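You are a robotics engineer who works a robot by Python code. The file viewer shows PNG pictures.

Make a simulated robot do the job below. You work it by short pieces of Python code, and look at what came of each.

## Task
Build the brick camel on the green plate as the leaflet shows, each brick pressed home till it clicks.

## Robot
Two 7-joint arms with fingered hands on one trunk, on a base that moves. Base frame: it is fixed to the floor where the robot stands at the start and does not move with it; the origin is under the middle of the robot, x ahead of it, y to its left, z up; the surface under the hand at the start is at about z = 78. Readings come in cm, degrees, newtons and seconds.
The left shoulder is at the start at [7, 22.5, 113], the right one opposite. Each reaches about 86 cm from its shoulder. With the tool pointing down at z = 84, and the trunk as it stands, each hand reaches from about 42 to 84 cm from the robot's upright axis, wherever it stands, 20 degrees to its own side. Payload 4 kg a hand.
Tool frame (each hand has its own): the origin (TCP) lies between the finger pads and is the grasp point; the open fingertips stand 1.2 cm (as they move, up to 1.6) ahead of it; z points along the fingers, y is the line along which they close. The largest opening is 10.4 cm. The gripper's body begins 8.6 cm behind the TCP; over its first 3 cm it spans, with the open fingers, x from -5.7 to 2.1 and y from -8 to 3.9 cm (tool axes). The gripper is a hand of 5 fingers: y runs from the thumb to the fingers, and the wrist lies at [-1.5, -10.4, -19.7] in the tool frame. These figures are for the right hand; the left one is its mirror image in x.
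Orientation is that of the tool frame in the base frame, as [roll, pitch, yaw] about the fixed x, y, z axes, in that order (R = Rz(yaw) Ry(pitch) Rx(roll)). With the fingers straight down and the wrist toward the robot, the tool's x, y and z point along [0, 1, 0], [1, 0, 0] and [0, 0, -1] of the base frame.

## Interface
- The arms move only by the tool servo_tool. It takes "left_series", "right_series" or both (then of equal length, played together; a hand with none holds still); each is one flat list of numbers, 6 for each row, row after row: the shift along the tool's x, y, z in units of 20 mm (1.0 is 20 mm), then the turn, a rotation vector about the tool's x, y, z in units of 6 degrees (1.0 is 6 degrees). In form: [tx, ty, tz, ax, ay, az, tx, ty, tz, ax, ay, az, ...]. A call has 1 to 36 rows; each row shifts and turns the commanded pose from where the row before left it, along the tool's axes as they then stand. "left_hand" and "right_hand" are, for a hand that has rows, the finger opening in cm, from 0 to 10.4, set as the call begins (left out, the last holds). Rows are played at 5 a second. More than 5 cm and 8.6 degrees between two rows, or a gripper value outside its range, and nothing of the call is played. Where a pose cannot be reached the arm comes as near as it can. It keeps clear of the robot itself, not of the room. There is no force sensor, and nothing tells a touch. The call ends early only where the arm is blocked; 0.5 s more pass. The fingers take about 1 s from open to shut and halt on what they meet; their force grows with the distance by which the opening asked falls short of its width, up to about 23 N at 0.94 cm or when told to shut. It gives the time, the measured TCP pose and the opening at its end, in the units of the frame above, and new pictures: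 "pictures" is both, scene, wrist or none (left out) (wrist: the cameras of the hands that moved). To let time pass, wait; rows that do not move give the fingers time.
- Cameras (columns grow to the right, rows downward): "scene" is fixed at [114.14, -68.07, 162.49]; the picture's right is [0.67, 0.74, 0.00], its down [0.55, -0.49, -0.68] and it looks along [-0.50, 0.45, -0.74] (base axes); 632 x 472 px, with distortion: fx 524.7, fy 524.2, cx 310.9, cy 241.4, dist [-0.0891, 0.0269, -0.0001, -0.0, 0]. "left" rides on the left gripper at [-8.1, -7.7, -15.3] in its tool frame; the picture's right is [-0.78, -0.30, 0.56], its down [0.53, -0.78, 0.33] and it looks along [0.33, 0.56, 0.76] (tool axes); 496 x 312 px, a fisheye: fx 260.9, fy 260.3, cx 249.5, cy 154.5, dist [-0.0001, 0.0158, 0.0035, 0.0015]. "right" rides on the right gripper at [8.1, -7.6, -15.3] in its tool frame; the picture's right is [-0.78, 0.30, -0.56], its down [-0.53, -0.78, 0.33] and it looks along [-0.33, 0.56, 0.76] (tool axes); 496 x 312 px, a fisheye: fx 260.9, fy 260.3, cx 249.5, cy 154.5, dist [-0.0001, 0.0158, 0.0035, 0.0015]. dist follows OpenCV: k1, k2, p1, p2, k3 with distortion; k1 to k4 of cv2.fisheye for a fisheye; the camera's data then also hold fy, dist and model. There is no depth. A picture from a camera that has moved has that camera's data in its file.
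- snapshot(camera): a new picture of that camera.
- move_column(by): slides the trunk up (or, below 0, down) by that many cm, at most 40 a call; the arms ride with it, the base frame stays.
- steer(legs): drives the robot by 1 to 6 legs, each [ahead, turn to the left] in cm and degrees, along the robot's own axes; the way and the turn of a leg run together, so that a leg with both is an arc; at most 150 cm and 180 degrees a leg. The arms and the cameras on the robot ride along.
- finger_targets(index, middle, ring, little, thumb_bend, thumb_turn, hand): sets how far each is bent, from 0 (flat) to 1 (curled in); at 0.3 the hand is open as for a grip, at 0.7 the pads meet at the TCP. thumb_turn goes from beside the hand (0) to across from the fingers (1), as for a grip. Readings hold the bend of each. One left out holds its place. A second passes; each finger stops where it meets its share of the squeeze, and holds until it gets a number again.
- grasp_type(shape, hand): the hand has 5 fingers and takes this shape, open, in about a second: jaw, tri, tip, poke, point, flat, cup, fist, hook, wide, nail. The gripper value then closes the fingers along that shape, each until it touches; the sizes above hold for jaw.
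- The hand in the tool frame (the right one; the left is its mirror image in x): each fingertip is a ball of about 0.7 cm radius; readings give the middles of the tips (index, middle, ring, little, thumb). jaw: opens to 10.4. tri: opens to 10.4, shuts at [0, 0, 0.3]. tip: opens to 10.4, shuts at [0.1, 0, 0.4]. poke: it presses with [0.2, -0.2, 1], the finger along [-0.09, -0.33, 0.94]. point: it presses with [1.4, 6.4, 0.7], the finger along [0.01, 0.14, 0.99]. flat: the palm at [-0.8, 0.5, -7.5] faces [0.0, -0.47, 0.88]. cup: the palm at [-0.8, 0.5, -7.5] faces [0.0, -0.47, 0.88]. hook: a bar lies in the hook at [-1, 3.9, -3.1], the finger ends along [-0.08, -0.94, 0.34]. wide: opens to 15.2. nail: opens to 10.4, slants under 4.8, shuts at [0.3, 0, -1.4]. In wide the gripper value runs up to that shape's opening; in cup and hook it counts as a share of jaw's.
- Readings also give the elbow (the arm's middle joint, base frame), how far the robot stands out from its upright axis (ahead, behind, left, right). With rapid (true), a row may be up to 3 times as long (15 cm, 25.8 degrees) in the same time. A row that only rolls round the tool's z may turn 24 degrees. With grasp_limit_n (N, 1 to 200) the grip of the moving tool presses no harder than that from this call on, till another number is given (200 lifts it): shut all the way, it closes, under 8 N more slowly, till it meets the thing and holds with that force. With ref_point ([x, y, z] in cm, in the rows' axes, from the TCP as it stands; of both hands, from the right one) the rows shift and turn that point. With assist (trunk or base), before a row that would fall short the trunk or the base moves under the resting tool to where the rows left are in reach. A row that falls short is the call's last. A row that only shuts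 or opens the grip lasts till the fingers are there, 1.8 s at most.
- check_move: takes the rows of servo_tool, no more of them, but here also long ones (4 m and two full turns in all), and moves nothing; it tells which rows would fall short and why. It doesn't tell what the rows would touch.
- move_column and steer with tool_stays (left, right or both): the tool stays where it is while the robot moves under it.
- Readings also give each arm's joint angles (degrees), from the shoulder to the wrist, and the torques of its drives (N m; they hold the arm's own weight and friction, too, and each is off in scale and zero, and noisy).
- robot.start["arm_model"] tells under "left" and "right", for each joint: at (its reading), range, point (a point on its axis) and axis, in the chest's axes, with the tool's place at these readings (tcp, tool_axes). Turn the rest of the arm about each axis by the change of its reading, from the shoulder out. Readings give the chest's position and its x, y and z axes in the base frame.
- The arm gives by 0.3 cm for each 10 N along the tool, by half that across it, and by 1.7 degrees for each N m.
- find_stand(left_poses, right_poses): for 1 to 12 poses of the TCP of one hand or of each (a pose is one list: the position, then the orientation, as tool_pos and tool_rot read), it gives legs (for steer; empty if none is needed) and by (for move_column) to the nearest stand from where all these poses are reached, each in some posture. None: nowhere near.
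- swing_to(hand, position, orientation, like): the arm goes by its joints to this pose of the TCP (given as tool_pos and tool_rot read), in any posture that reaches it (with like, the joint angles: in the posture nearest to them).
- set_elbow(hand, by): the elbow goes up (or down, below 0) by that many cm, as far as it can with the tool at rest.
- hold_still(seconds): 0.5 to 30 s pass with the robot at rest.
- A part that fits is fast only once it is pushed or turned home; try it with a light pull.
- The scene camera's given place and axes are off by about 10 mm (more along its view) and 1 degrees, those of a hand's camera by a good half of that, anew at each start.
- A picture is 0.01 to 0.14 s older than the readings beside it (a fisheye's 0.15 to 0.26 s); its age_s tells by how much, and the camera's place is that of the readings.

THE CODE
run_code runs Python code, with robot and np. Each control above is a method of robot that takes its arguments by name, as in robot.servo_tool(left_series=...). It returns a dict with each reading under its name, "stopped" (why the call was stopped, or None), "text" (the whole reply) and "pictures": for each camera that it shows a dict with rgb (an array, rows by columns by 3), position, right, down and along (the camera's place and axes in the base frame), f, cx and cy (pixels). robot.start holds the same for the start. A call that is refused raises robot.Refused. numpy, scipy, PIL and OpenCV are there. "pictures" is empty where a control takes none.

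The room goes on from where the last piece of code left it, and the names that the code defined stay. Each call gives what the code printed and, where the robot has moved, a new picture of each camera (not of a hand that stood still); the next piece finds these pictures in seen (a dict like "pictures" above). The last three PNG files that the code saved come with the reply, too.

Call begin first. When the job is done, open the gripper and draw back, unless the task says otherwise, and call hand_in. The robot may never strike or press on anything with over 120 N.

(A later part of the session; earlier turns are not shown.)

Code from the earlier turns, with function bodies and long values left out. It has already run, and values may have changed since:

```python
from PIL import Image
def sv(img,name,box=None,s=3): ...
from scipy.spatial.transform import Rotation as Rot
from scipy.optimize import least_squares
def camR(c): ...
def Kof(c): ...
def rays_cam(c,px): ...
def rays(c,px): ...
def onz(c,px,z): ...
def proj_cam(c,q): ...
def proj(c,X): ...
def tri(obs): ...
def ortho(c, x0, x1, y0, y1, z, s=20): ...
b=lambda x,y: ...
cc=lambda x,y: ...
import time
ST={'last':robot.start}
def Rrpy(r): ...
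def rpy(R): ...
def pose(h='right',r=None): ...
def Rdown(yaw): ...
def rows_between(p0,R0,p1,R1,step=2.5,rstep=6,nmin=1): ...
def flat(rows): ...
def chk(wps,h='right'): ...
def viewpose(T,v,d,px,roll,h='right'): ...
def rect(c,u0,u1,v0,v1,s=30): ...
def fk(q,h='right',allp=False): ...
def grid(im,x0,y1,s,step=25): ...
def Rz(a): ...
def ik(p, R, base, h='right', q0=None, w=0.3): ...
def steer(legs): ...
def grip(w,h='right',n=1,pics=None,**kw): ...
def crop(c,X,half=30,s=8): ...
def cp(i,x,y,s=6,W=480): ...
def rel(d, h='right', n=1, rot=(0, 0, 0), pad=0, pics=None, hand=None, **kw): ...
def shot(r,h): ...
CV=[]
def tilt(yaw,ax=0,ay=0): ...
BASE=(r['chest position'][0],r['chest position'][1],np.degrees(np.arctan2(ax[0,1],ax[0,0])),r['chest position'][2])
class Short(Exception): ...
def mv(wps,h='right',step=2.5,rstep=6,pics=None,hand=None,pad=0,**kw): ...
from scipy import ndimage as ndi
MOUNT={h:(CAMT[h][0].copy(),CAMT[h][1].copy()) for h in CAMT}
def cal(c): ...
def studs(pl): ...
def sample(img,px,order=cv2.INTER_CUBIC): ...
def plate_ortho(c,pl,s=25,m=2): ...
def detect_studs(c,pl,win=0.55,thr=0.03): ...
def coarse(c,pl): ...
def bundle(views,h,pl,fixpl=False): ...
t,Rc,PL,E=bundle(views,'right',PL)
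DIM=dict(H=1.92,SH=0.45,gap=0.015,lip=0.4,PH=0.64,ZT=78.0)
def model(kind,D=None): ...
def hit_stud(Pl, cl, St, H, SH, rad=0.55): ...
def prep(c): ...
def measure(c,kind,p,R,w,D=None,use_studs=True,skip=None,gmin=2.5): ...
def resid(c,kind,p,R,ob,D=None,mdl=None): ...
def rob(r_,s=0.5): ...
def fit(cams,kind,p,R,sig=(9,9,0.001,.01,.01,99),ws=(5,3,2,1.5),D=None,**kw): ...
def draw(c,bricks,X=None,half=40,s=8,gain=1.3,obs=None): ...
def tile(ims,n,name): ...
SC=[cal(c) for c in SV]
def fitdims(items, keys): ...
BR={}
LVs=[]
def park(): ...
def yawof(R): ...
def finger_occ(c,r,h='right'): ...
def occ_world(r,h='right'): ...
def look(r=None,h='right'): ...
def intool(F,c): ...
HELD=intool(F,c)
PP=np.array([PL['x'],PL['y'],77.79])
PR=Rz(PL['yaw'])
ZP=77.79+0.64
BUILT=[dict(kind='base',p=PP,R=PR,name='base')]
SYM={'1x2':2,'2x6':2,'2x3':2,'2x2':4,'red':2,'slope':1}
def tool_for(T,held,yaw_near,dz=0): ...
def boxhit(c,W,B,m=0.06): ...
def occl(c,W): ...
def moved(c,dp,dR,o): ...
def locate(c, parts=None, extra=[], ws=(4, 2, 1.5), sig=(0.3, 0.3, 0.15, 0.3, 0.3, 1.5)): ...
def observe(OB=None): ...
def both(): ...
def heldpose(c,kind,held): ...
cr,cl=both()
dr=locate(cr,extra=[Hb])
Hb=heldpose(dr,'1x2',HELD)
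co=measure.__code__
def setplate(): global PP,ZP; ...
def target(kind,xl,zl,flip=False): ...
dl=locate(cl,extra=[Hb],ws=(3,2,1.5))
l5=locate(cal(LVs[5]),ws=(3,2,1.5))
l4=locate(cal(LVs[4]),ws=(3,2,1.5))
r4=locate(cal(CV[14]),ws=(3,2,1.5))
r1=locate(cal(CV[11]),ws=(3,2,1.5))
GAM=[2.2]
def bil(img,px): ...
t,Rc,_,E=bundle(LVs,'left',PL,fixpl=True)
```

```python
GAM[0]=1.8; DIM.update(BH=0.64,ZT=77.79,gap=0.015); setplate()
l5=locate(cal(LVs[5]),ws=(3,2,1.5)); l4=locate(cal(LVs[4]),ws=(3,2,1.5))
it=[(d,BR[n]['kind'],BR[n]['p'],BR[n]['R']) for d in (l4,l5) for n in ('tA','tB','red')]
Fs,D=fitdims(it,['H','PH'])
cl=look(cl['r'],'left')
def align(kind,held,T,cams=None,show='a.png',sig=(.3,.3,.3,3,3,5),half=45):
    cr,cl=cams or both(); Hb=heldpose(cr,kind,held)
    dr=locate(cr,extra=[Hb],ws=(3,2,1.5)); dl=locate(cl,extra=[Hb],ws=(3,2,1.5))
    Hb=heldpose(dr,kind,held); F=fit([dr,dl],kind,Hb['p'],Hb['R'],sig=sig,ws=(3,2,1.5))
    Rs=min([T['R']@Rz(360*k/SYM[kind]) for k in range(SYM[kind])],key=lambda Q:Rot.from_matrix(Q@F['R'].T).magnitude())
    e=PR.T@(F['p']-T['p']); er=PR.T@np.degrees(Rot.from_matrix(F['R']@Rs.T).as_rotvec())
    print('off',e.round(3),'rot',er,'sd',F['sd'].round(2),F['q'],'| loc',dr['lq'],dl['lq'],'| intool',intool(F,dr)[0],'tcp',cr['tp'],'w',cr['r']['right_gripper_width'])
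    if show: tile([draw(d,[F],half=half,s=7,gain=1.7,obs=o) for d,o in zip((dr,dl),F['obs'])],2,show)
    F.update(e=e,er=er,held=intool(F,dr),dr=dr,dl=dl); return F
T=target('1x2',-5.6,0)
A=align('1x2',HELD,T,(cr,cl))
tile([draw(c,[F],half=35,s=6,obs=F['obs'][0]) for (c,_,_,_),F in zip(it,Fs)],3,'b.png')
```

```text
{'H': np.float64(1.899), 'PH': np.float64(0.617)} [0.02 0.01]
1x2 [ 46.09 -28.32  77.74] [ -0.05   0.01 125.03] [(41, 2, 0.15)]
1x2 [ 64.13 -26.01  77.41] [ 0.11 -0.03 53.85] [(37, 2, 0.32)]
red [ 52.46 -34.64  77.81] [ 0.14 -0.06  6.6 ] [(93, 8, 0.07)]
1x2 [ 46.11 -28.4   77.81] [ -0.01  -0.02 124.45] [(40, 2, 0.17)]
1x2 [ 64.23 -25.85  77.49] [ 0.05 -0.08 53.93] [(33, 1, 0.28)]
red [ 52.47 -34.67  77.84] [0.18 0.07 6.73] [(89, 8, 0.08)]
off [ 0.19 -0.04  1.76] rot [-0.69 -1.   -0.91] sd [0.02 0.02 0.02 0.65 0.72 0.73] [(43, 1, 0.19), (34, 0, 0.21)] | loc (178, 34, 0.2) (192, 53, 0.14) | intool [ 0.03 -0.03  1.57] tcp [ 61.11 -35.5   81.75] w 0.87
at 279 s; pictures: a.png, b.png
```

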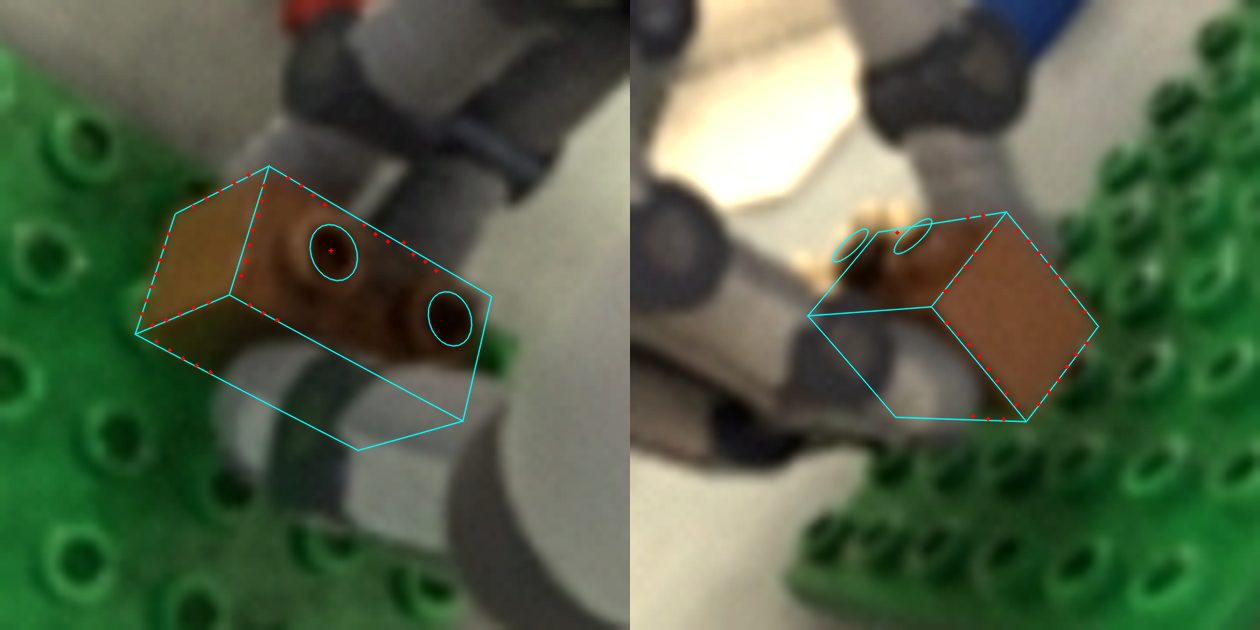

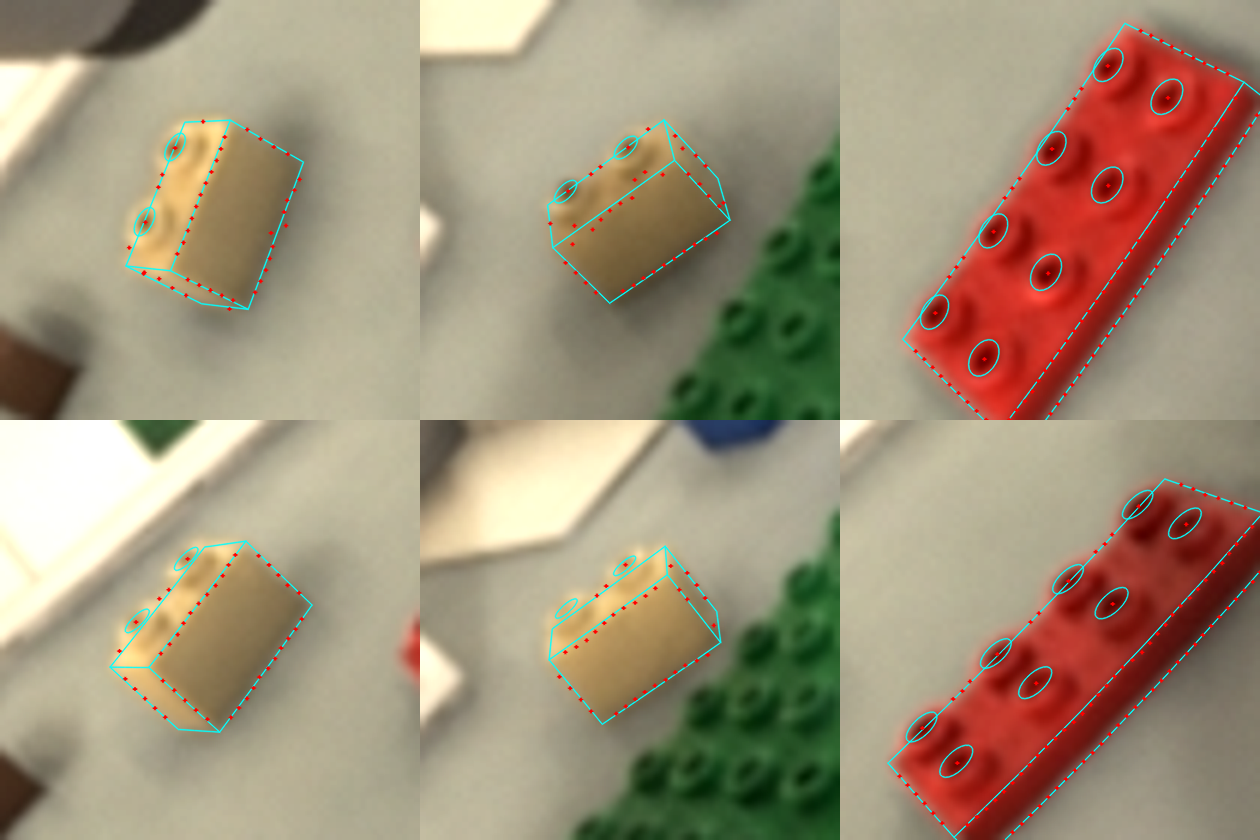

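```python
def correct(A,z,gr=0.7,gt=1.0,pad=2):
    rot=-PR@A['er']*gr; arm=A['p']-A['dr']['tp']
    d=PR@np.array([-gt*A['e'][0],-gt*A['e'][1],z-A['e'][2]])-np.cross(np.radians(rot),arm)
    return rel(d,rot=rot,n=max(1,int(np.ceil(np.linalg.norm(d)/0.6))),pad=pad)
correct(A,0.9); A=align('1x2',A['held'],T)
correct(A,0.7); A=align('1x2',A['held'],T)
```

```text
off [-0.04 -0.06  0.82] rot [ 0.2  -0.29 -0.6 ] sd [0.03 0.02 0.02 0.67 0.69 0.72] [(43, 1, 0.24), (32, 1, 0.21)] | loc (118, 32, 0.13) (191, 49, 0.15) | intool [ 0.02 -0.03  1.58] tcp [ 60.83 -35.54  80.75] w 0.87
off [0.05 0.03 0.68] rot [-0.54 -0.37 -0.03] sd [0.03 0.02 0.02 0.69 0.75 0.76] [(42, 1, 0.22), (33, 1, 0.26)] | loc (124, 31, 0.13) (191, 49, 0.16) | intool [ 0.02 -0.03  1.58] tcp [ 60.97 -35.34  80.69] w 0.87
at 281 s; pictures: scene, right, a.png
```

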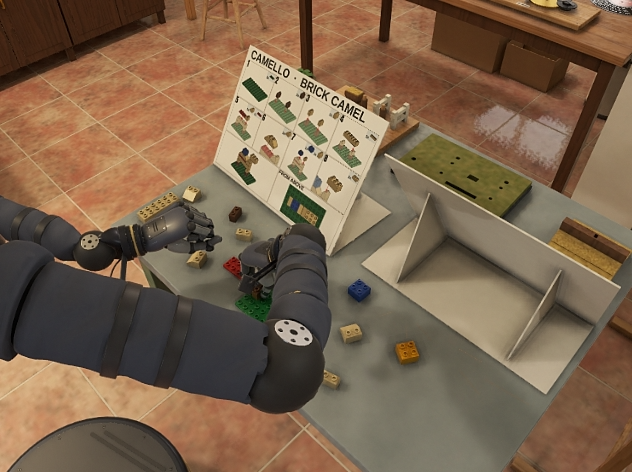

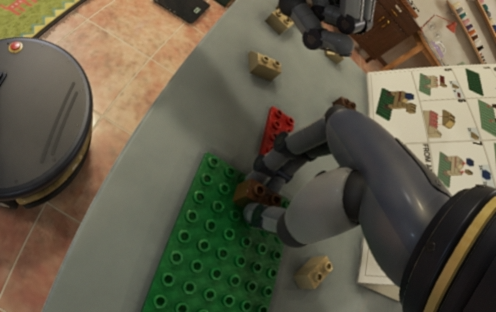

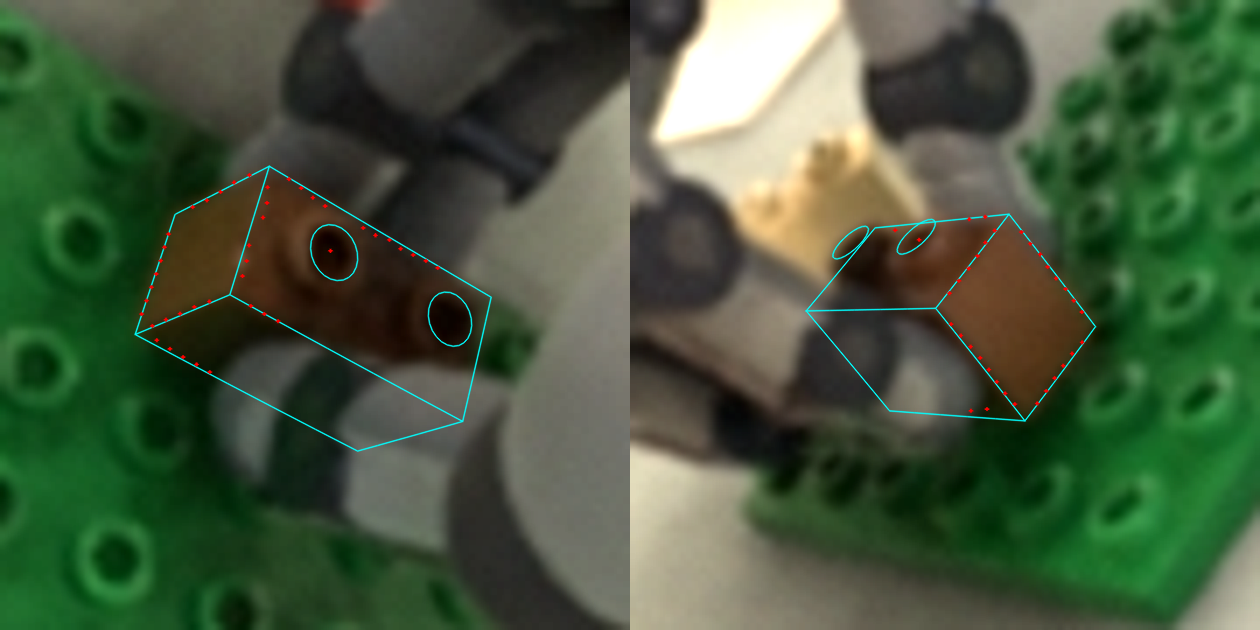

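```python
correct(A,0.5,gr=0.3,gt=0.6); A=align('1x2',A['held'],T); print(ST['last']['right_joint torques'])
for i in range(3):
    rel([0,0,-0.2],pad=2); A=align('1x2',A['held'],T); print(ST['last']['right_joint torques'],ST['last']['right_fingertips'][0],ST['last']['right_fingertips'][4])
```

```text
off [0.02 0.04 0.46] rot [0.22 0.03 0.1 ] sd [0.03 0.02 0.02 0.71 0.73 0.73] [(42, 1, 0.2), (31, 1, 0.22)] | loc (123, 30, 0.12) (190, 49, 0.17) | intool [ 0.02 -0.03  1.57] tcp [ 61.01 -35.56  80.48] w 0.87
[10.44, 7.96, 6.58, 0.3, 0.58, 0.35, 0.14]
off [0.03 0.04 0.38] rot [ 1.52 -0.19 -1.25] sd [0.03 0.02 0.02 0.58 0.75 0.74] [(42, 1, 0.25), (29, 1, 0.35)] | loc (123, 30, 0.13) (193, 48, 0.17) | intool [ 0.01 -0.06  1.53] tcp [ 60.97 -35.45  80.28] w 0.87
[9.41, 7.0, 5.4, 0.28, 0.53, 0.2, 0.13] [0.87, 1.12, 0.42] [0.02, -1.35, 0.27]
off [0.01 0.03 0.29] rot [-0.48 -0.9  -0.81] sd [0.03 0.02 0.02 0.67 0.73 0.72] [(41, 1, 0.19), (29, 2, 0.21)] | loc (121, 30, 0.13) (193, 48, 0.15) | intool [ 0.01 -0.06  1.57] tcp [ 60.96 -35.45  80.23] w 0.87
[8.22, 6.34, 4.71, 0.36, 0.41, 0.25, 0.09] [0.87, 1.12, 0.42] [0.02, -1.35, 0.27]
off [0.01 0.04 0.27] rot [-0.69 -1.02 -0.39] sd [0.03 0.02 0.02 0.66 0.73 0.73] [(41, 1, 0.21), (29, 1, 0.31)] | loc (121, 29, 0.1) (191, 48, 0.17) | intool [ 0.02 -0.07  1.55] tcp [ 60.83 -35.46  80.17] w 0.87
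[6.91, 5.93, 3.9, -0.6, 0.12, 0.48, -0.04] [0.87, 1.12, 0.42] [-0.01, -1.37, 0.23]
at 286 s; pictures: scene, right, a.png
```

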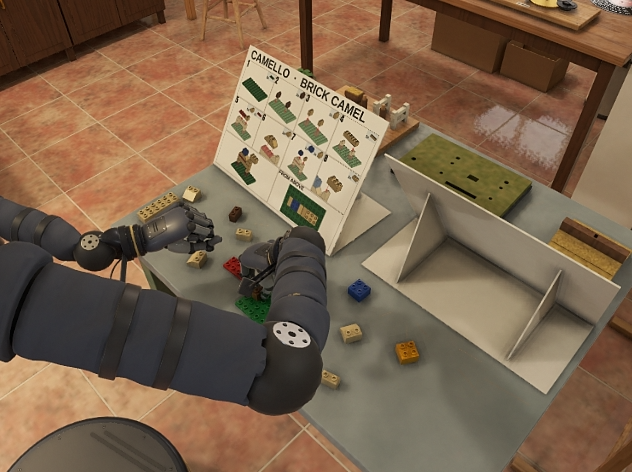

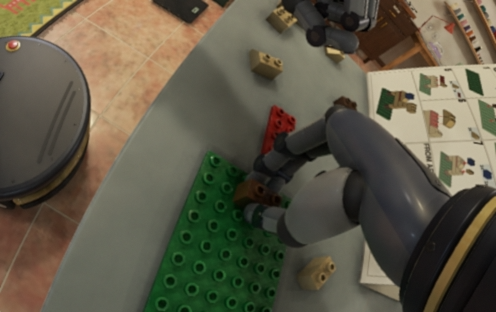

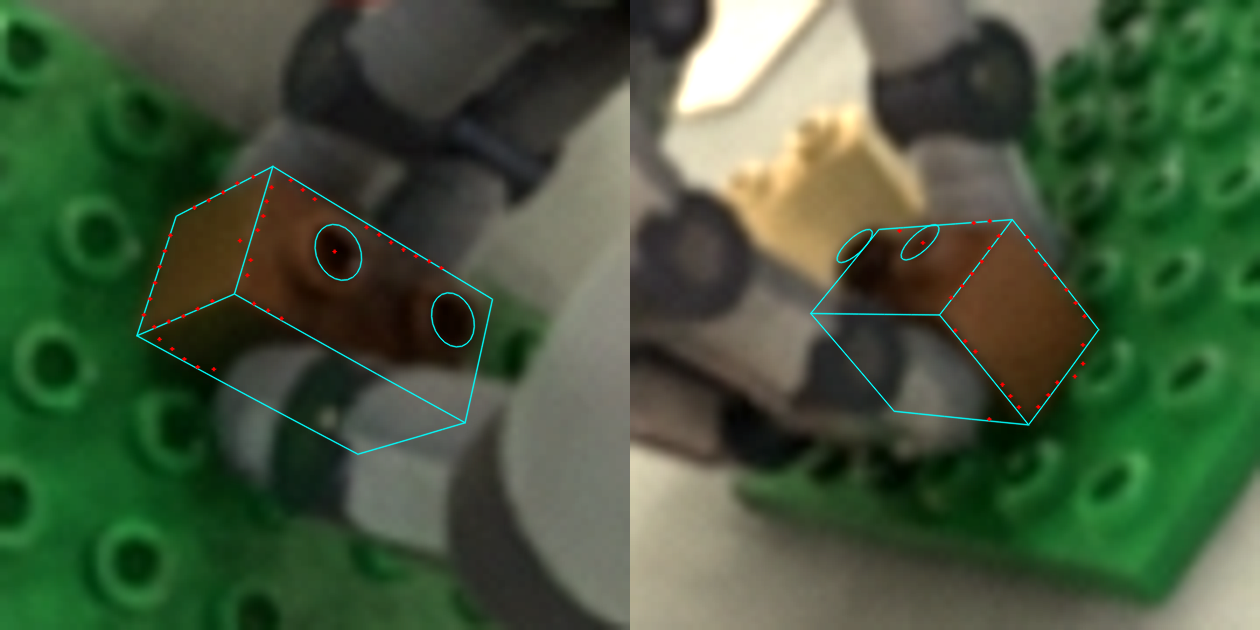

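```python
def jac(q,h='right'):
    p,R=fk(q,h); J=[]
    for i in range(7):
        q2=np.array(q,float); q2[i]+=0.01; J.append((fk(q2,h)[0]-p)/100/np.radians(0.01))
    return Rz(BASE[2])@np.array(J).T
def force(r,tau0,h='right'):
    J=jac(r[h+'_joint angles'],h); dt=np.array(r[h+'_joint torques'])-tau0; W=np.diag(1/np.array([.5,.5,.3,.3,.15,.15,.15]))
    return -np.linalg.lstsq(W@J.T,W@dt,rcond=None)[0]
tau0=np.array([10.44, 7.96, 6.58, 0.3, 0.58, 0.35, 0.14]); print(force(ST['last'],tau0))
for i in range(3):
    rel([0,0,-0.2],pad=2); A=align('1x2',A['held'],T); print(force(ST['last'],tau0),ST['last']['right_fingertips'][0],ST['last']['right_fingertips'][4])
```

```text
[ 3.07 -0.77 10.41]
off [-0.01  0.04  0.27] rot [-0.22 -0.26 -0.  ] sd [0.03 0.02 0.02 0.57 0.69 0.76] [(44, 1, 0.16), (29, 1, 0.33)] | loc (122, 29, 0.12) (190, 47, 0.16) | intool [ 0.02 -0.06  1.54] tcp [ 60.82 -35.44  80.16] w 0.87
[ 3.19 -1.7  12.22] [0.87, 1.12, 0.42] [-0.01, -1.37, 0.23]
off [-0.    0.04  0.25] rot [-0.95 -0.88 -0.58] sd [0.03 0.02 0.02 0.66 0.71 0.74] [(41, 1, 0.16), (31, 1, 0.24)] | loc (120, 29, 0.13) (192, 49, 0.16) | intool [ 0.02 -0.09  1.55] tcp [ 60.8  -35.45  80.15] w 0.86
[ 4.58 -1.92 16.54] [0.9, 1.08, 0.42] [-0.01, -1.37, 0.23]
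off [0.01 0.04 0.25] rot [-0.34 -1.28 -0.1 ] sd [0.03 0.02 0.02 0.65 0.75 0.76] [(39, 1, 0.19), (28, 1, 0.38)] | loc (120, 29, 0.13) (192, 48, 0.15) | intool [ 0.03 -0.1   1.54] tcp [ 60.82 -35.51  80.22] w 0.86
[ 5.04 -3.16 20.44] [0.9, 1.08, 0.42] [-0.01, -1.37, 0.23]
at 289 s; pictures: scene, a.png
```

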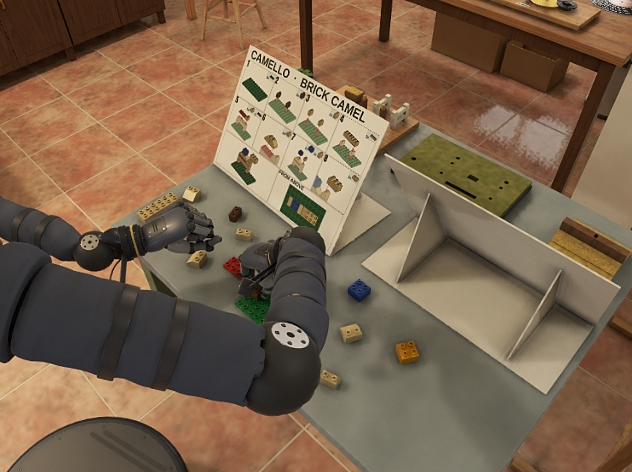

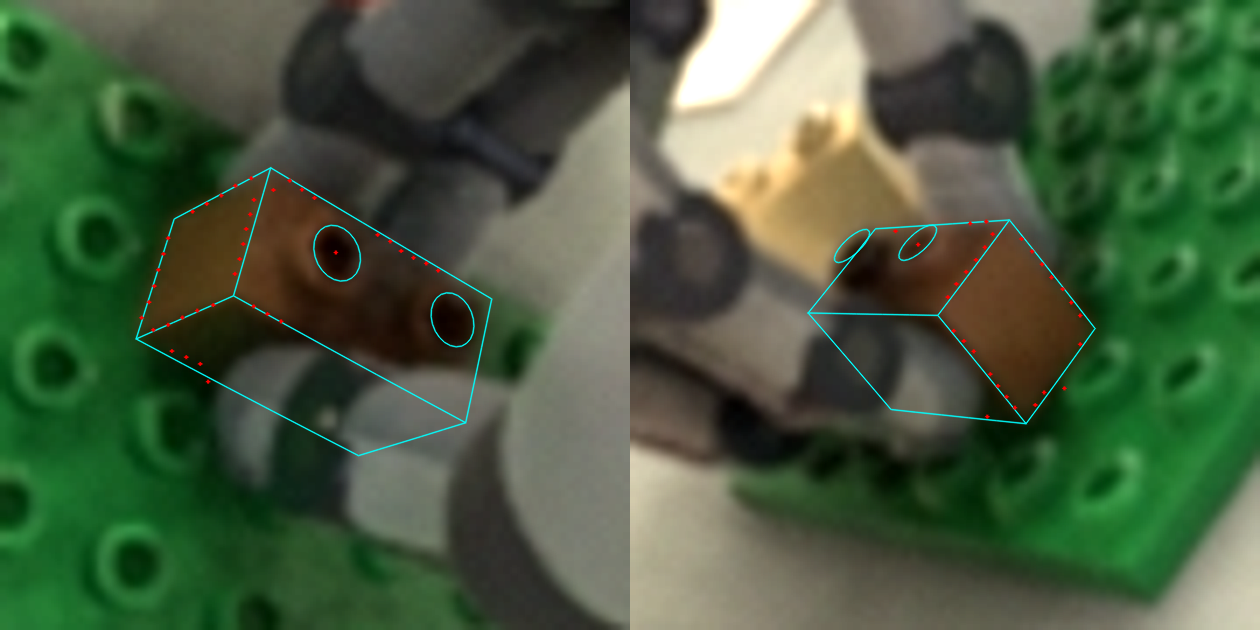

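```python
for i in range(4):
    rel([0,0,-0.2],pad=2); A=align('1x2',A['held'],T); print(force(ST['last'],tau0),ST['last']['right_fingertips'][0],ST['last']['right_fingertips'][4])
    if A['e'][2]<0.08: break
print(i)
```

```text
off [0.02 0.05 0.28] rot [ 0.39 -0.4  -0.88] sd [0.03 0.02 0.02 0.59 0.71 0.74] [(44, 1, 0.14), (27, 1, 0.32)] | loc (121, 29, 0.12) (192, 48, 0.17) | intool [ 0.02 -0.11  1.5 ] tcp [ 60.81 -35.5   80.22] w 0.86
[ 5.3  -3.53 22.12] [0.9, 1.08, 0.42] [-0.01, -1.37, 0.23]
off [-0.    0.03  0.23] rot [-1.42 -1.06 -0.29] sd [0.03 0.02 0.02 0.67 0.71 0.76] [(41, 1, 0.19), (30, 1, 0.31)] | loc (120, 29, 0.13) (192, 47, 0.15) | intool [ 0.03 -0.1   1.56] tcp [ 60.81 -35.51  80.22] w 0.86
[ 5.07 -3.41 25.46] [0.9, 1.08, 0.42] [-0.01, -1.37, 0.23]
off [-0.01  0.03  0.21] rot [-1.69 -0.67  0.04] sd [0.03 0.02 0.02 0.64 0.74 0.7 ] [(42, 1, 0.23), (28, 2, 0.26)] | loc (120, 29, 0.13) (191, 47, 0.15) | intool [ 0.03 -0.09  1.57] tcp [ 60.79 -35.5   80.21] w 0.87
[ 5.22 -3.65 29.12] [0.9, 1.08, 0.42] [-0.01, -1.37, 0.23]
off [-0.02  0.03  0.24] rot [-1.03 -0.57  0.14] sd [0.03 0.02 0.02 0.62 0.71 0.76] [(40, 1, 0.17), (31, 1, 0.21)] | loc (120, 29, 0.12) (193, 47, 0.16) | intool [ 0.04 -0.09  1.53] tcp [ 60.78 -35.5   80.21] w 0.87
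[ 6.27 -4.05 31.25] [0.9, 1.08, 0.42] [0.01, -1.41, 0.38]
3
at 294 s; pictures: scene, a.png
```

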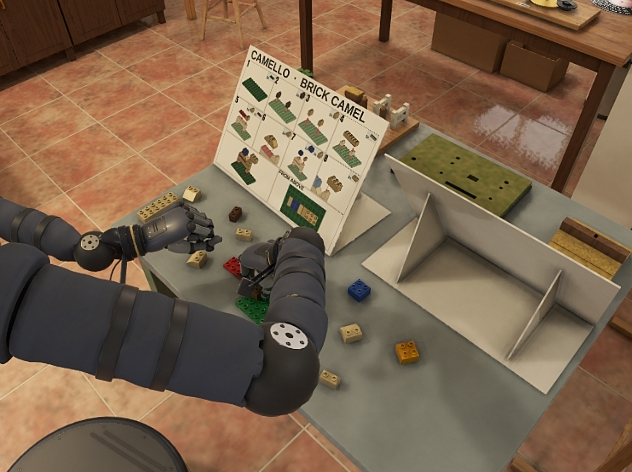

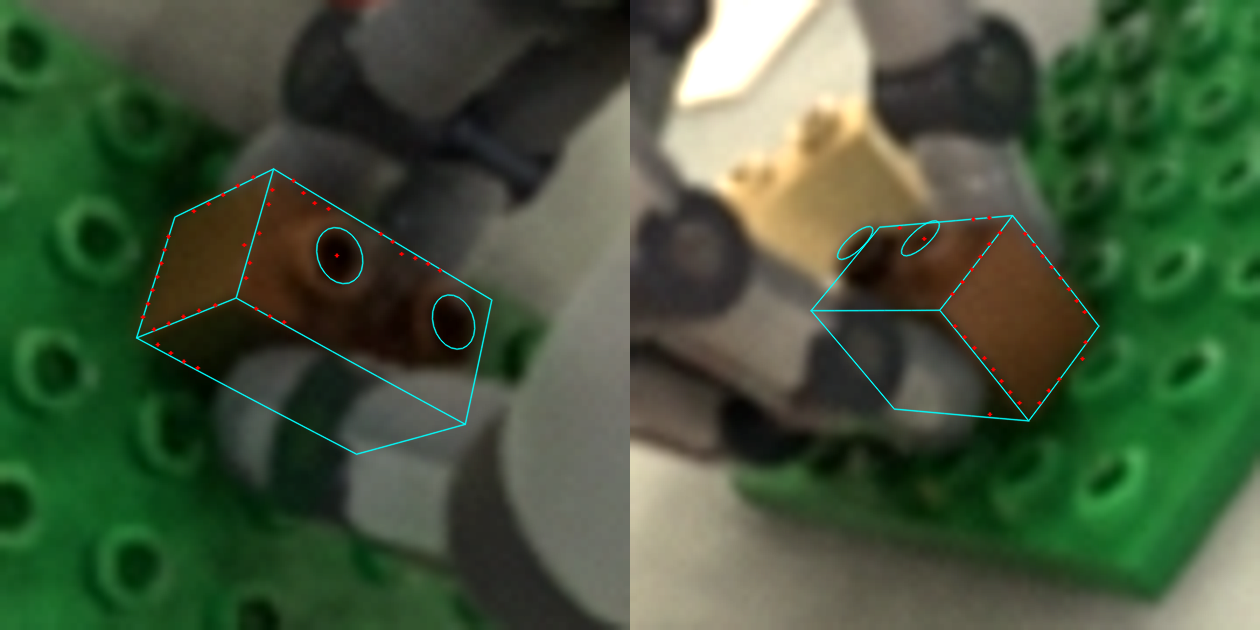

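```python
rel([0,0,1.7],n=4,pad=2); A=align('1x2',A['held'],T); print(force(ST['last'],tau0))
r=grip(3.2,n=3)
rel([0,0,2.5],n=3,pad=2)
def check(T,show='a.png',half=45,guess=0.1,sig=(.2,.2,.3,3,3,5)):
    cr,cl=both(); G=dict(T); G['p']=T['p']+[0,0,guess]
    return align(T['kind'],intool(G,cr),T,(cr,cl),show=show,half=half,sig=sig)
A=check(T,guess=0.2)
```

```text
off [0.02 0.04 0.26] rot [-0.05 -0.19 -0.89] sd [0.03 0.02 0.02 0.71 0.77 0.73] [(44, 2, 0.22), (28, 1, 0.29)] | loc (121, 29, 0.13) (191, 48, 0.14) | intool [ 0.01 -0.07  1.57] tcp [ 61.01 -35.34  80.26] w 0.85
[ 1.31 -0.27  1.05]
off [0.   0.03 0.26] rot [-0.37  0.31 -0.33] sd [0.02 0.02 0.02 0.56 0.6  0.42] [(53, 2, 0.34), (50, 1, 0.23)] | loc (209, 32, 0.22) (195, 54, 0.15) | intool [ 0.05 -0.22  4.05] tcp [ 60.84 -35.42  82.8 ] w 3.24
at 300 s; pictures: scene, right, a.png
```

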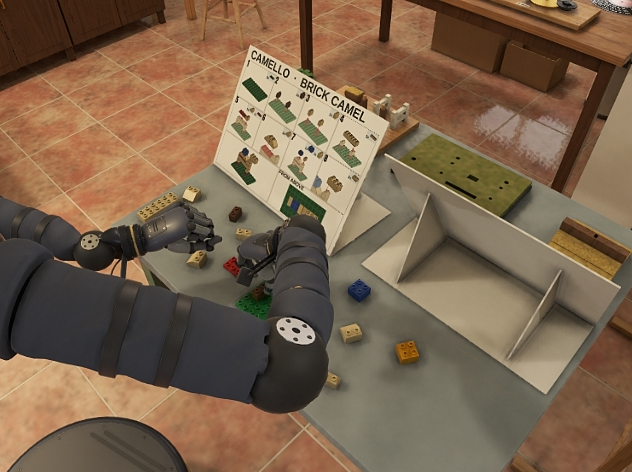

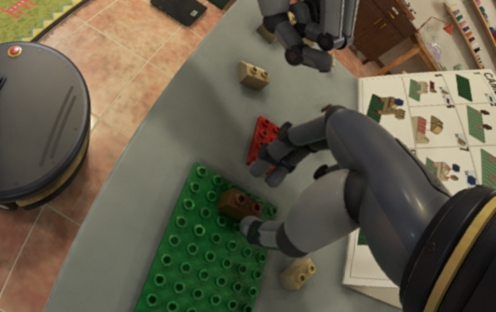

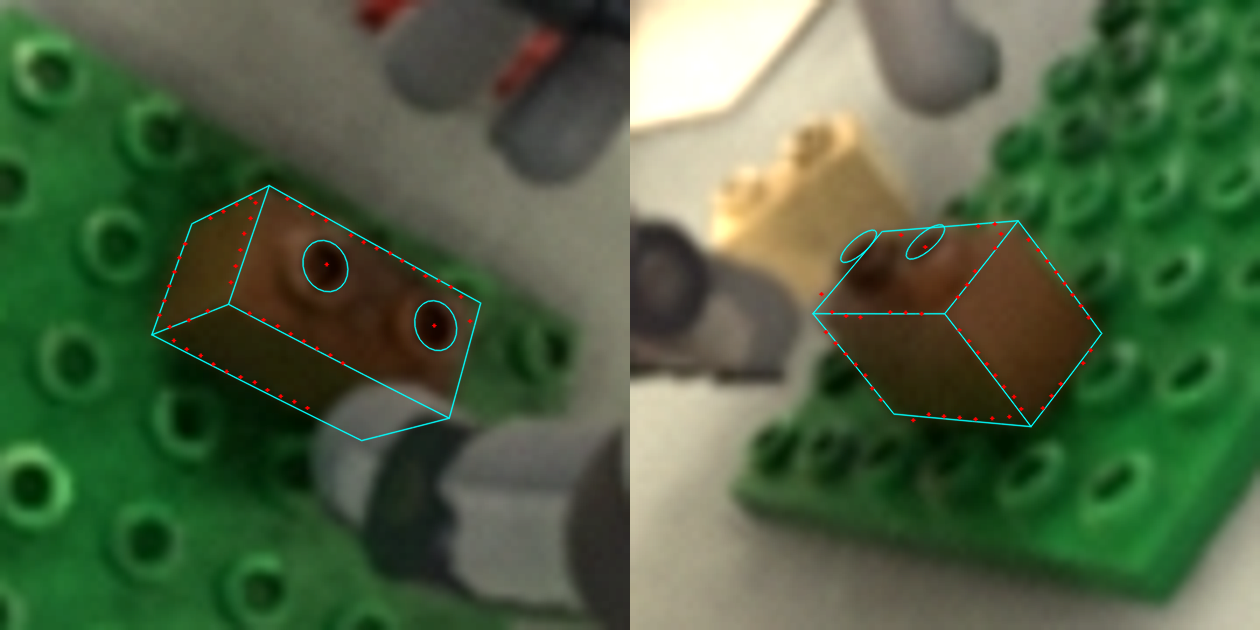

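```python
rel([0,0,3],n=2,pad=1)
r=robot.grasp_type(shape='poke',hand='right'); ST['last']=r; print(r['right_fingertips'],r['right_bend'])
tip=np.array(r['right_fingertips'][0])
R=Rdown(273.5); top=T['p']+[0,0,0.26+2.37]
r=mv([(top+[0,0,0.7+0.8]-R@tip,R)],step=1,pad=2)
A=check(T,guess=0.26,half=60); dr=A['dr']; tipw=dr['tp']+dr['tR']@np.array(ST['last']['right_fingertips'][0]); print(PR.T@(tipw-T['p']))
tau0=np.array(ST['last']['right_joint torques'])
```

```text
[[0.21, 0.63, 0.49], [-0.89, -0.35, -4.28], [-2.46, -0.64, -5.13], [-3.98, -0.96, -5.68], [1.24, 0.09, -3.86]] [0.66, 0.9, 0.92, 0.93, 1.0, 0.92]
off [0.02 0.01 0.32] rot [0.65 0.49 0.57] sd [0.02 0.02 0.02 0.61 0.63 0.45] [(61, 1, 0.3), (51, 1, 0.23)] | loc (216, 38, 0.24) (177, 27, 0.15) | intool [0.16 0.58 4.22] tcp [ 61.66 -35.34  82.94] w 0.0
[0.5  0.03 4.21]
at 304 s; pictures: scene, right, a.png
```

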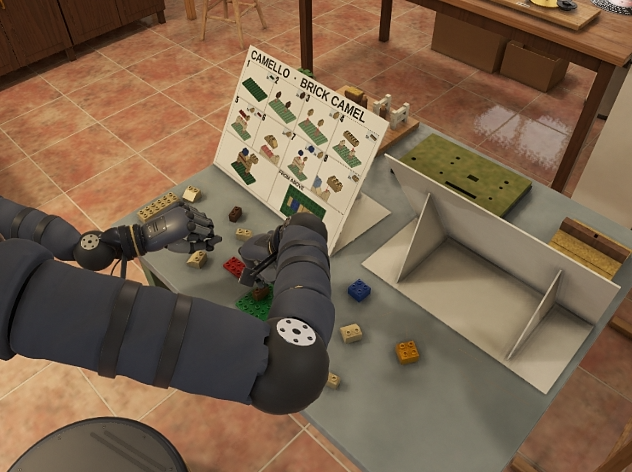

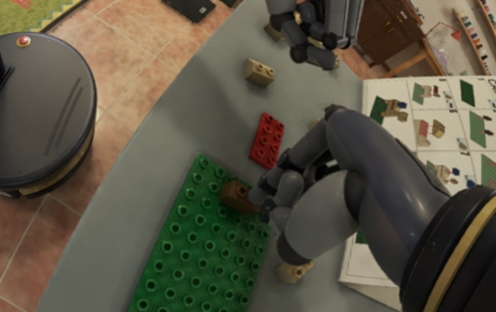

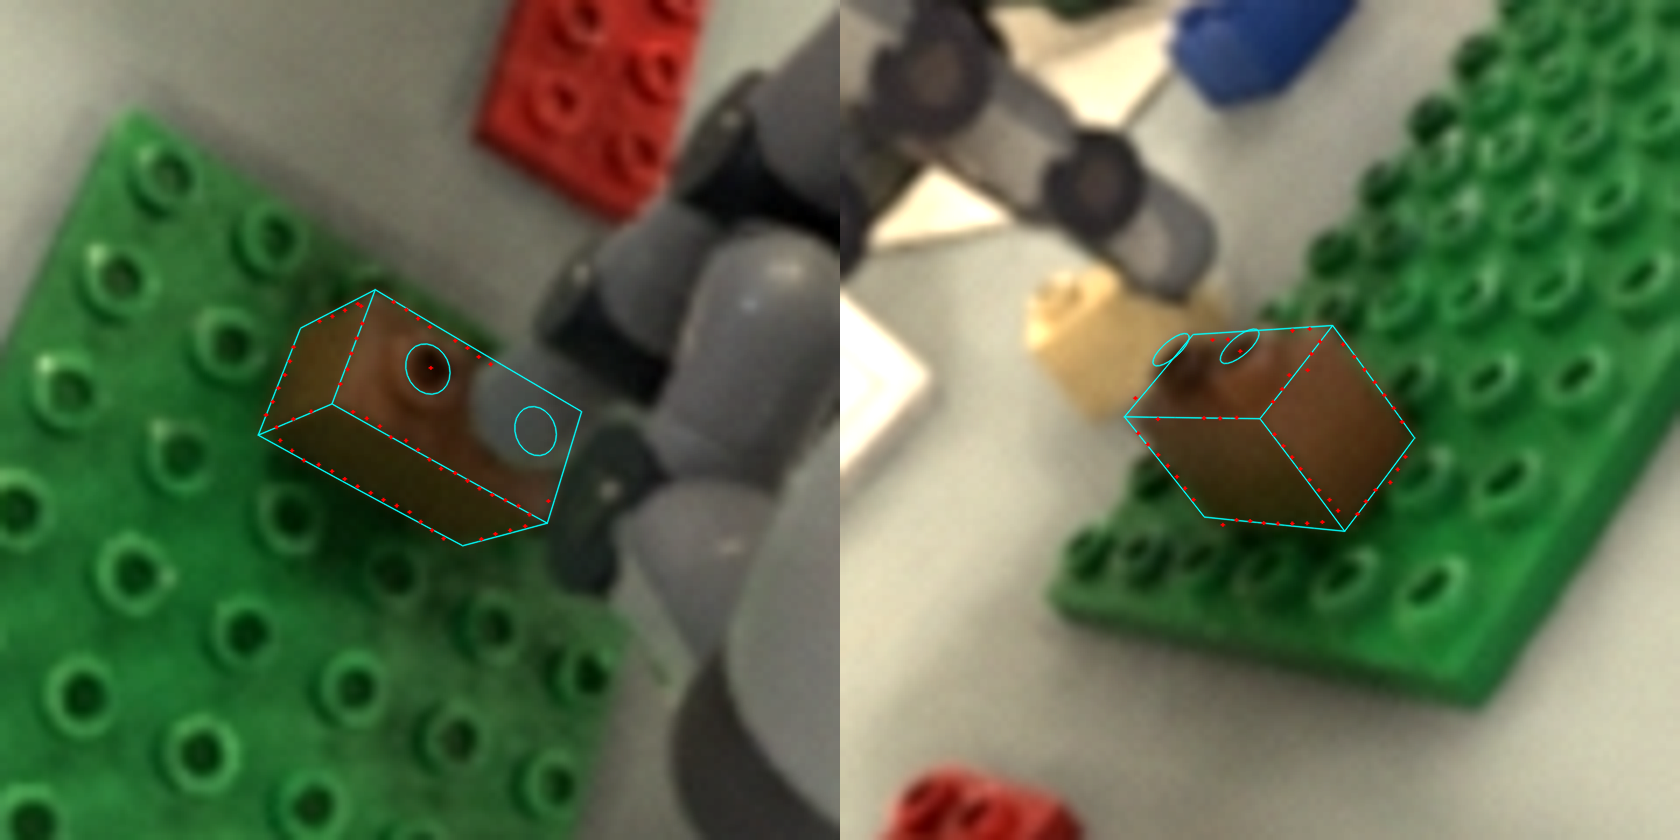

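```python
def tipoff(A,T):
    dr=A['dr']; return PR.T@(dr['tp']+dr['tR']@np.array(dr['r']['right_fingertips'][0])-T['p'])
r=rel([0,0,0],pad=2); print(r['right_fingertips'][0])
A=check(T,guess=0.26); o=tipoff(A,T)
rel(PR@[-o[0],-o[1],3.55-o[2]],n=2,pad=2); A=check(T,guess=0.26); print(tipoff(A,T)); tau0=np.array(ST['last']['right_joint torques'])
for i in range(6):
    rel([0,0,-0.3],pad=1); A=check(T,guess=A['e'][2]); print('   tip',tipoff(A,T),'F',force(ST['last'],tau0),ST['last']['right_fingertips'][0])
    if A['e'][2]<0.08: break
```

```text
[0.14, 0.11, 0.33]
off [-0.02  0.04  0.27] rot [0.24 0.7  0.2 ] sd [0.01 0.02 0.02 0.58 0.56 0.43] [(60, 1, 0.19), (46, 1, 0.2)] | loc (215, 38, 0.27) (195, 54, 0.15) | intool [0.13 0.63 4.24] tcp [ 61.66 -35.34  82.91] w 0.0
off [-0.01  0.04  0.28] rot [0.56 0.12 0.12] sd [0.01 0.02 0.02 0.66 0.55 0.45] [(58, 1, 0.16), (49, 1, 0.22)] | loc (214, 35, 0.23) (196, 54, 0.14) | intool [0.16 0.14 3.65] tcp [ 61.12 -35.39  82.24] w 0.0
[0.03 0.08 3.6 ]
off [-0.02  0.04  0.28] rot [0.48 0.45 0.38] sd [0.02 0.02 0.02 0.59 0.56 0.45] [(59, 1, 0.19), (50, 1, 0.24)] | loc (209, 35, 0.24) (196, 54, 0.14) | intool [0.19 0.01 3.41] tcp [ 61.01 -35.39  82.09] w 0.0
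   tip [-0.11  0.11  3.36] F [-1.11  0.43 -2.12] [0.14, 0.11, 0.33]
off [ 0.03 -0.    0.36] rot [ 0.5   1.62 -0.2 ] sd [0.02 0.02 0.03 0.69 0.65 0.6 ] [(59, 1, 0.2), (32, 0, 0.29)] | loc (207, 34, 0.22) (159, 26, 0.25) | intool [ 0.25 -0.07  3.14] tcp [ 60.95 -35.26  82.1 ] w 0.0
   tip [-0.04  0.02  3.21] F [-1.04 -0.31  1.62] [0.24, 0.0, 0.29]
off [0.15 0.03 0.61] rot [-1.56  1.4  -2.73] sd [0.02 0.03 0.02 0.95 0.84 0.51] [(36, 0, 0.23), (50, 0, 0.26)] | loc (197, 33, 0.19) (146, 18, 0.2) | intool [ 0.25 -0.23  2.71] tcp [ 60.95 -35.26  81.7 ] w 0.0
   tip [0.06 0.11 3.09] F [-0.85 -0.74  4.01] [0.18, -0.14, 0.23]
off [0.07 0.01 0.65] rot [-3.55 -2.99 -1.73] sd [0.02 0.03 0.03 0.97 1.1  0.57] [(37, 0, 0.29), (34, 0, 0.26)] | loc (189, 33, 0.2) (195, 52, 0.15) | intool [ 0.22 -0.22  2.58] tcp [ 60.8  -35.34  81.56] w 0.0
   tip [-0.16  0.11  2.93] F [-1.19 -1.82  8.06] [0.13, 0.03, 0.3]
off [0.13 0.02 0.68] rot [-2.87 -7.23 -0.74] sd [0.03 0.03 0.03 0.97 1.03 0.62] [(40, 0, 0.39), (36, 0, 0.25)] | loc (166, 33, 0.18) (197, 53, 0.14) | intool [ 0.24 -0.27  2.52] tcp [ 60.78 -35.34  81.55] w 0.0
   tip [-0.21  0.08  2.88] F [-0.66 -2.22 12.13] [0.18, 0.08, 0.31]
off [0.07 0.01 0.66] rot [-3.19 -3.62 -1.42] sd [0.02 0.03 0.03 0.93 0.98 0.57] [(31, 0, 0.33), (41, 0, 0.17)] | loc (163, 33, 0.18) (196, 53, 0.15) | intool [ 0.24 -0.24  2.55] tcp [ 60.77 -35.33  81.55] w 0.0
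   tip [-0.12  0.13  2.92] F [-0.4  -2.08 18.33] [0.12, -0.02, 0.29]
at 314 s; pictures: scene, right, a.png
```

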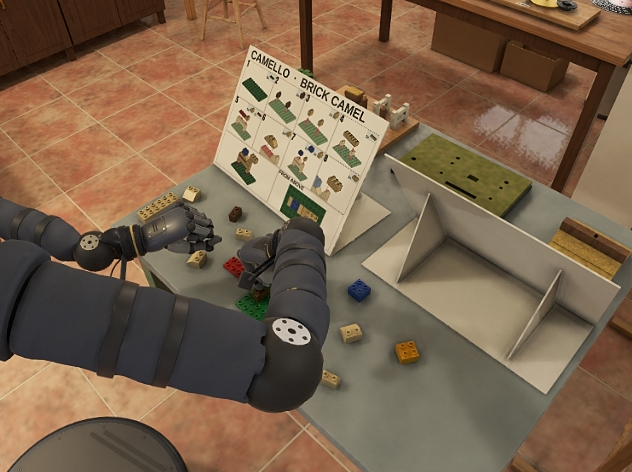

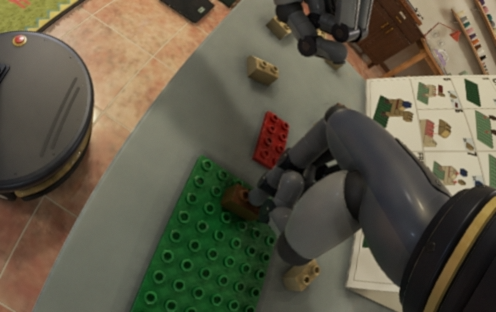

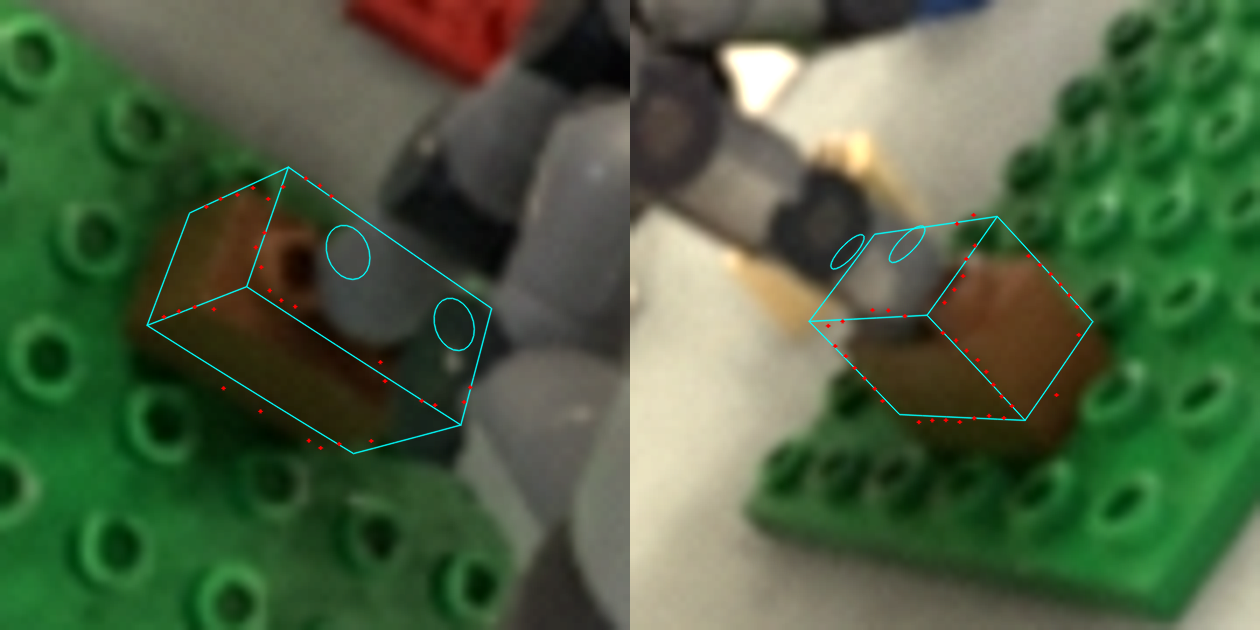

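```python
CORR={'left':np.zeros(6),'right':np.zeros(6)}
def locate1(c,x,parts,extra,ws,sig):
    prep(c); o=PP.copy(); md=[model(B['kind']) for B in parts]
    mk=lambda x:moved(c,x[:3],Rot.from_rotvec(np.radians(x[3:])).as_matrix(),o)
    for w in ws:
        d=mk(x); obs=[]
        for B in parts:
            d['boxes']=[A for A in BUILT+extra if A is not B]; obs.append(measure(d,B['kind'],B['p'],B['R'],w))
        def f(x):
            d=mk(x); return np.concatenate([rob(resid(d,B['kind'],B['p'],B['R'],ob,mdl=m_),w/3)/0.5 for B,ob,m_ in zip(parts,obs,md)]+[x/np.array(sig)])
        s=least_squares(f,x,x_scale=[.1,.1,.1,1,1,1]); x=s.x
    d=mk(x); d['boxes']=list(BUILT); d['corr']=x; d['lobs']=(np.vstack([ob[0] for ob in obs]),np.vstack([ob[1] for ob in obs]))
    d['score']=float((np.abs(s.fun[:-6])<0.6).sum())+len(d['lobs'][1])*2
    d['lq']=(len(d['lobs'][0]),len(d['lobs'][1]),round(float(np.median(np.abs(s.fun[:-6]))/2),2)); return d
def locate(c,parts=None,extra=[],ws=(2.5,1.5,1.5),sig=(.3,.3,.15,.3,.3,1.5)):
    parts=parts or BUILT; h=c['h']; starts=[CORR[h],np.zeros(6)]
    if h=='left': starts+=[np.array([0,0,-.2,0,0,0.]),np.array([0,0,.2,0,0,0.])]
    d=max([locate1(c,x.copy(),parts,extra,ws,sig) for x in starts],key=lambda d:d['score']); CORR[h]=d['corr']; return d
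def score(F): return sum(float((np.abs(resid(d,F['kind'],F['p'],F['R'],o))<0.3).sum())+3*len(o[1]) for d,o in zip(F['cams'],F['obs']))
def report(F,T,dr,dl,show,half):
    kind=F['kind']
    Rs=min([T['R']@Rz(360*k/SYM[kind]) for k in range(SYM[kind])],key=lambda Q:Rot.from_matrix(Q@F['R'].T).magnitude())
    e=PR.T@(F['p']-T['p']); er=PR.T@np.degrees(Rot.from_matrix(F['R']@Rs.T).as_rotvec())
    print('off',e,'rot',er.round(1),F['q'],'| loc',dr['lq'],dl['lq'],'| intool',intool(F,dr)[0],'tcp',dr['r']['right_tool_pos'])
    if show: tile([draw(d,[F],half=half,s=max(3,315//half),gain=1.6,obs=o) for d,o in zip((dr,dl),F['obs'])],2,show)
    F.update(e=e,er=er,held=intool(F,dr),dr=dr,dl=dl); return F
def align(kind,held,T,cams=None,show='a.png',sig=(.3,.3,.3,3,3,5),half=45):
    cr,cl=cams or both(); Hb=heldpose(cr,kind,held)
    dr=locate(cr,extra=[Hb]); dl=locate(cl,extra=[Hb])
    Hb=heldpose(dr,kind,held); F=fit([dr,dl],kind,Hb['p'],Hb['R'],sig=sig,ws=(3,2,1.5))
    return report(F,T,dr,dl,show,half)
def check(T,show='a.png',half=45,cams=None,sig=(.2,.2,.3,2,2,3),guesses=(0,0.25,0.5)):
    cr,cl=cams or both(); dr=locate(cr,extra=[T]); dl=locate(cl,extra=[T]); Fs=[]
    for d in (dr,dl): d['boxes']=[B for B in BUILT if B is not T]
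    for g in guesses:
        F=fit([dr,dl],T['kind'],T['p']+[0,0,g],T['R'],sig=sig,ws=(2.5,1.5,1.5)); F['cams']=[dr,dl]; Fs.append(F)
    return report(max(Fs,key=score),T,dr,dl,show,half)
t0=time.time(); A=check(T); print(time.time()-t0, force(ST['last'],tau0))
```

```text
off [-0.01 -0.02  0.16] rot [-1.7  1.2 -0.5] [(53, 0, 0.1), (40, 0, 0.19)] | loc (145, 33, 0.16) (196, 54, 0.15) | intool [ 0.26 -0.16  3.06] tcp [60.77, -35.33, 81.55]
10.605136394500732 [-0.06 -2.14 17.98]
at 314 s; pictures: scene, a.png
```

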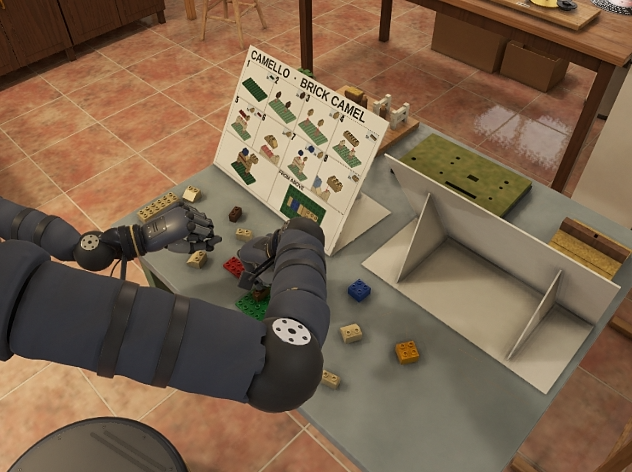

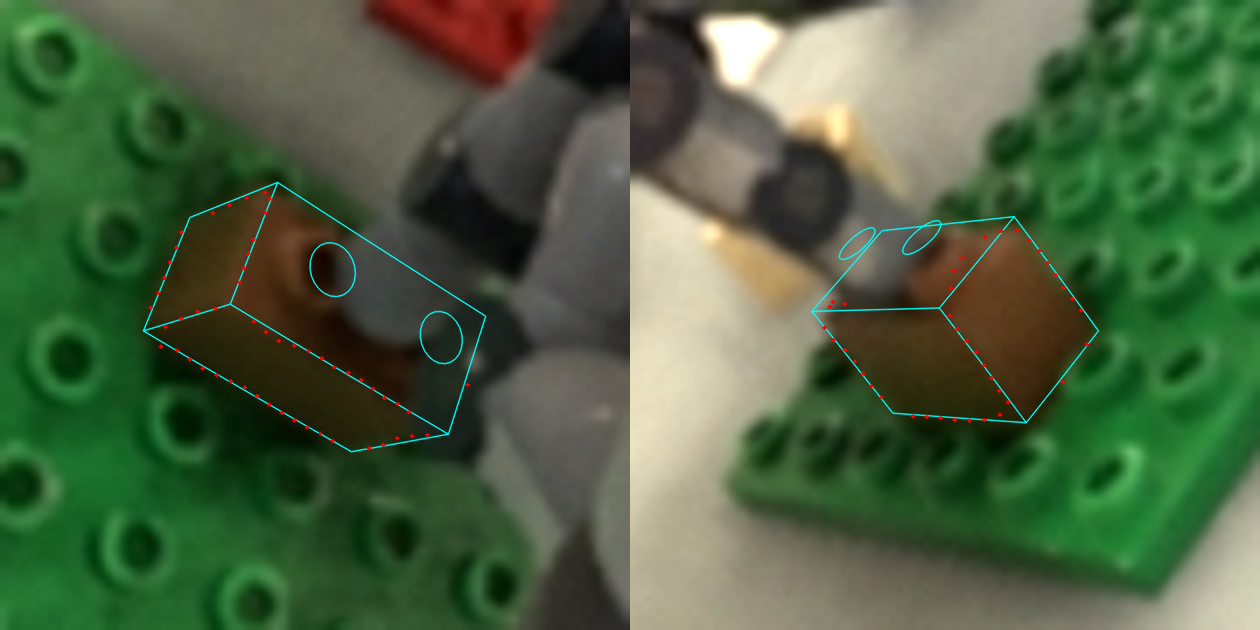

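```python
for i in range(5):
    rel([0,0,-0.3],pad=1); A=check(T,guesses=(0,0.2)); print('   tip',tipoff(A,T),'F',force(ST['last'],tau0),ST['last']['right_fingertips'][0],ST['last']['right_tool_rot'])
    if A['e'][2]<0.05 or force(ST['last'],tau0)[2]>45: break
print(i)
```

```text
off [0.01 0.03 0.  ] rot [ 0.8 -0.4 -0.3] [(38, 1, 0.16), (37, 1, 0.14)] | loc (162, 33, 0.17) (195, 54, 0.13) | intool [ 0.23 -0.25  3.15] tcp [60.77, -35.14, 81.5]
   tip [ 0.   -0.03  2.93] F [ 0.53 -2.81 23.2 ] [0.28, -0.21, 0.22] [179.6, 0.2, -86.8]
0
at 316 s; pictures: scene, a.png
```

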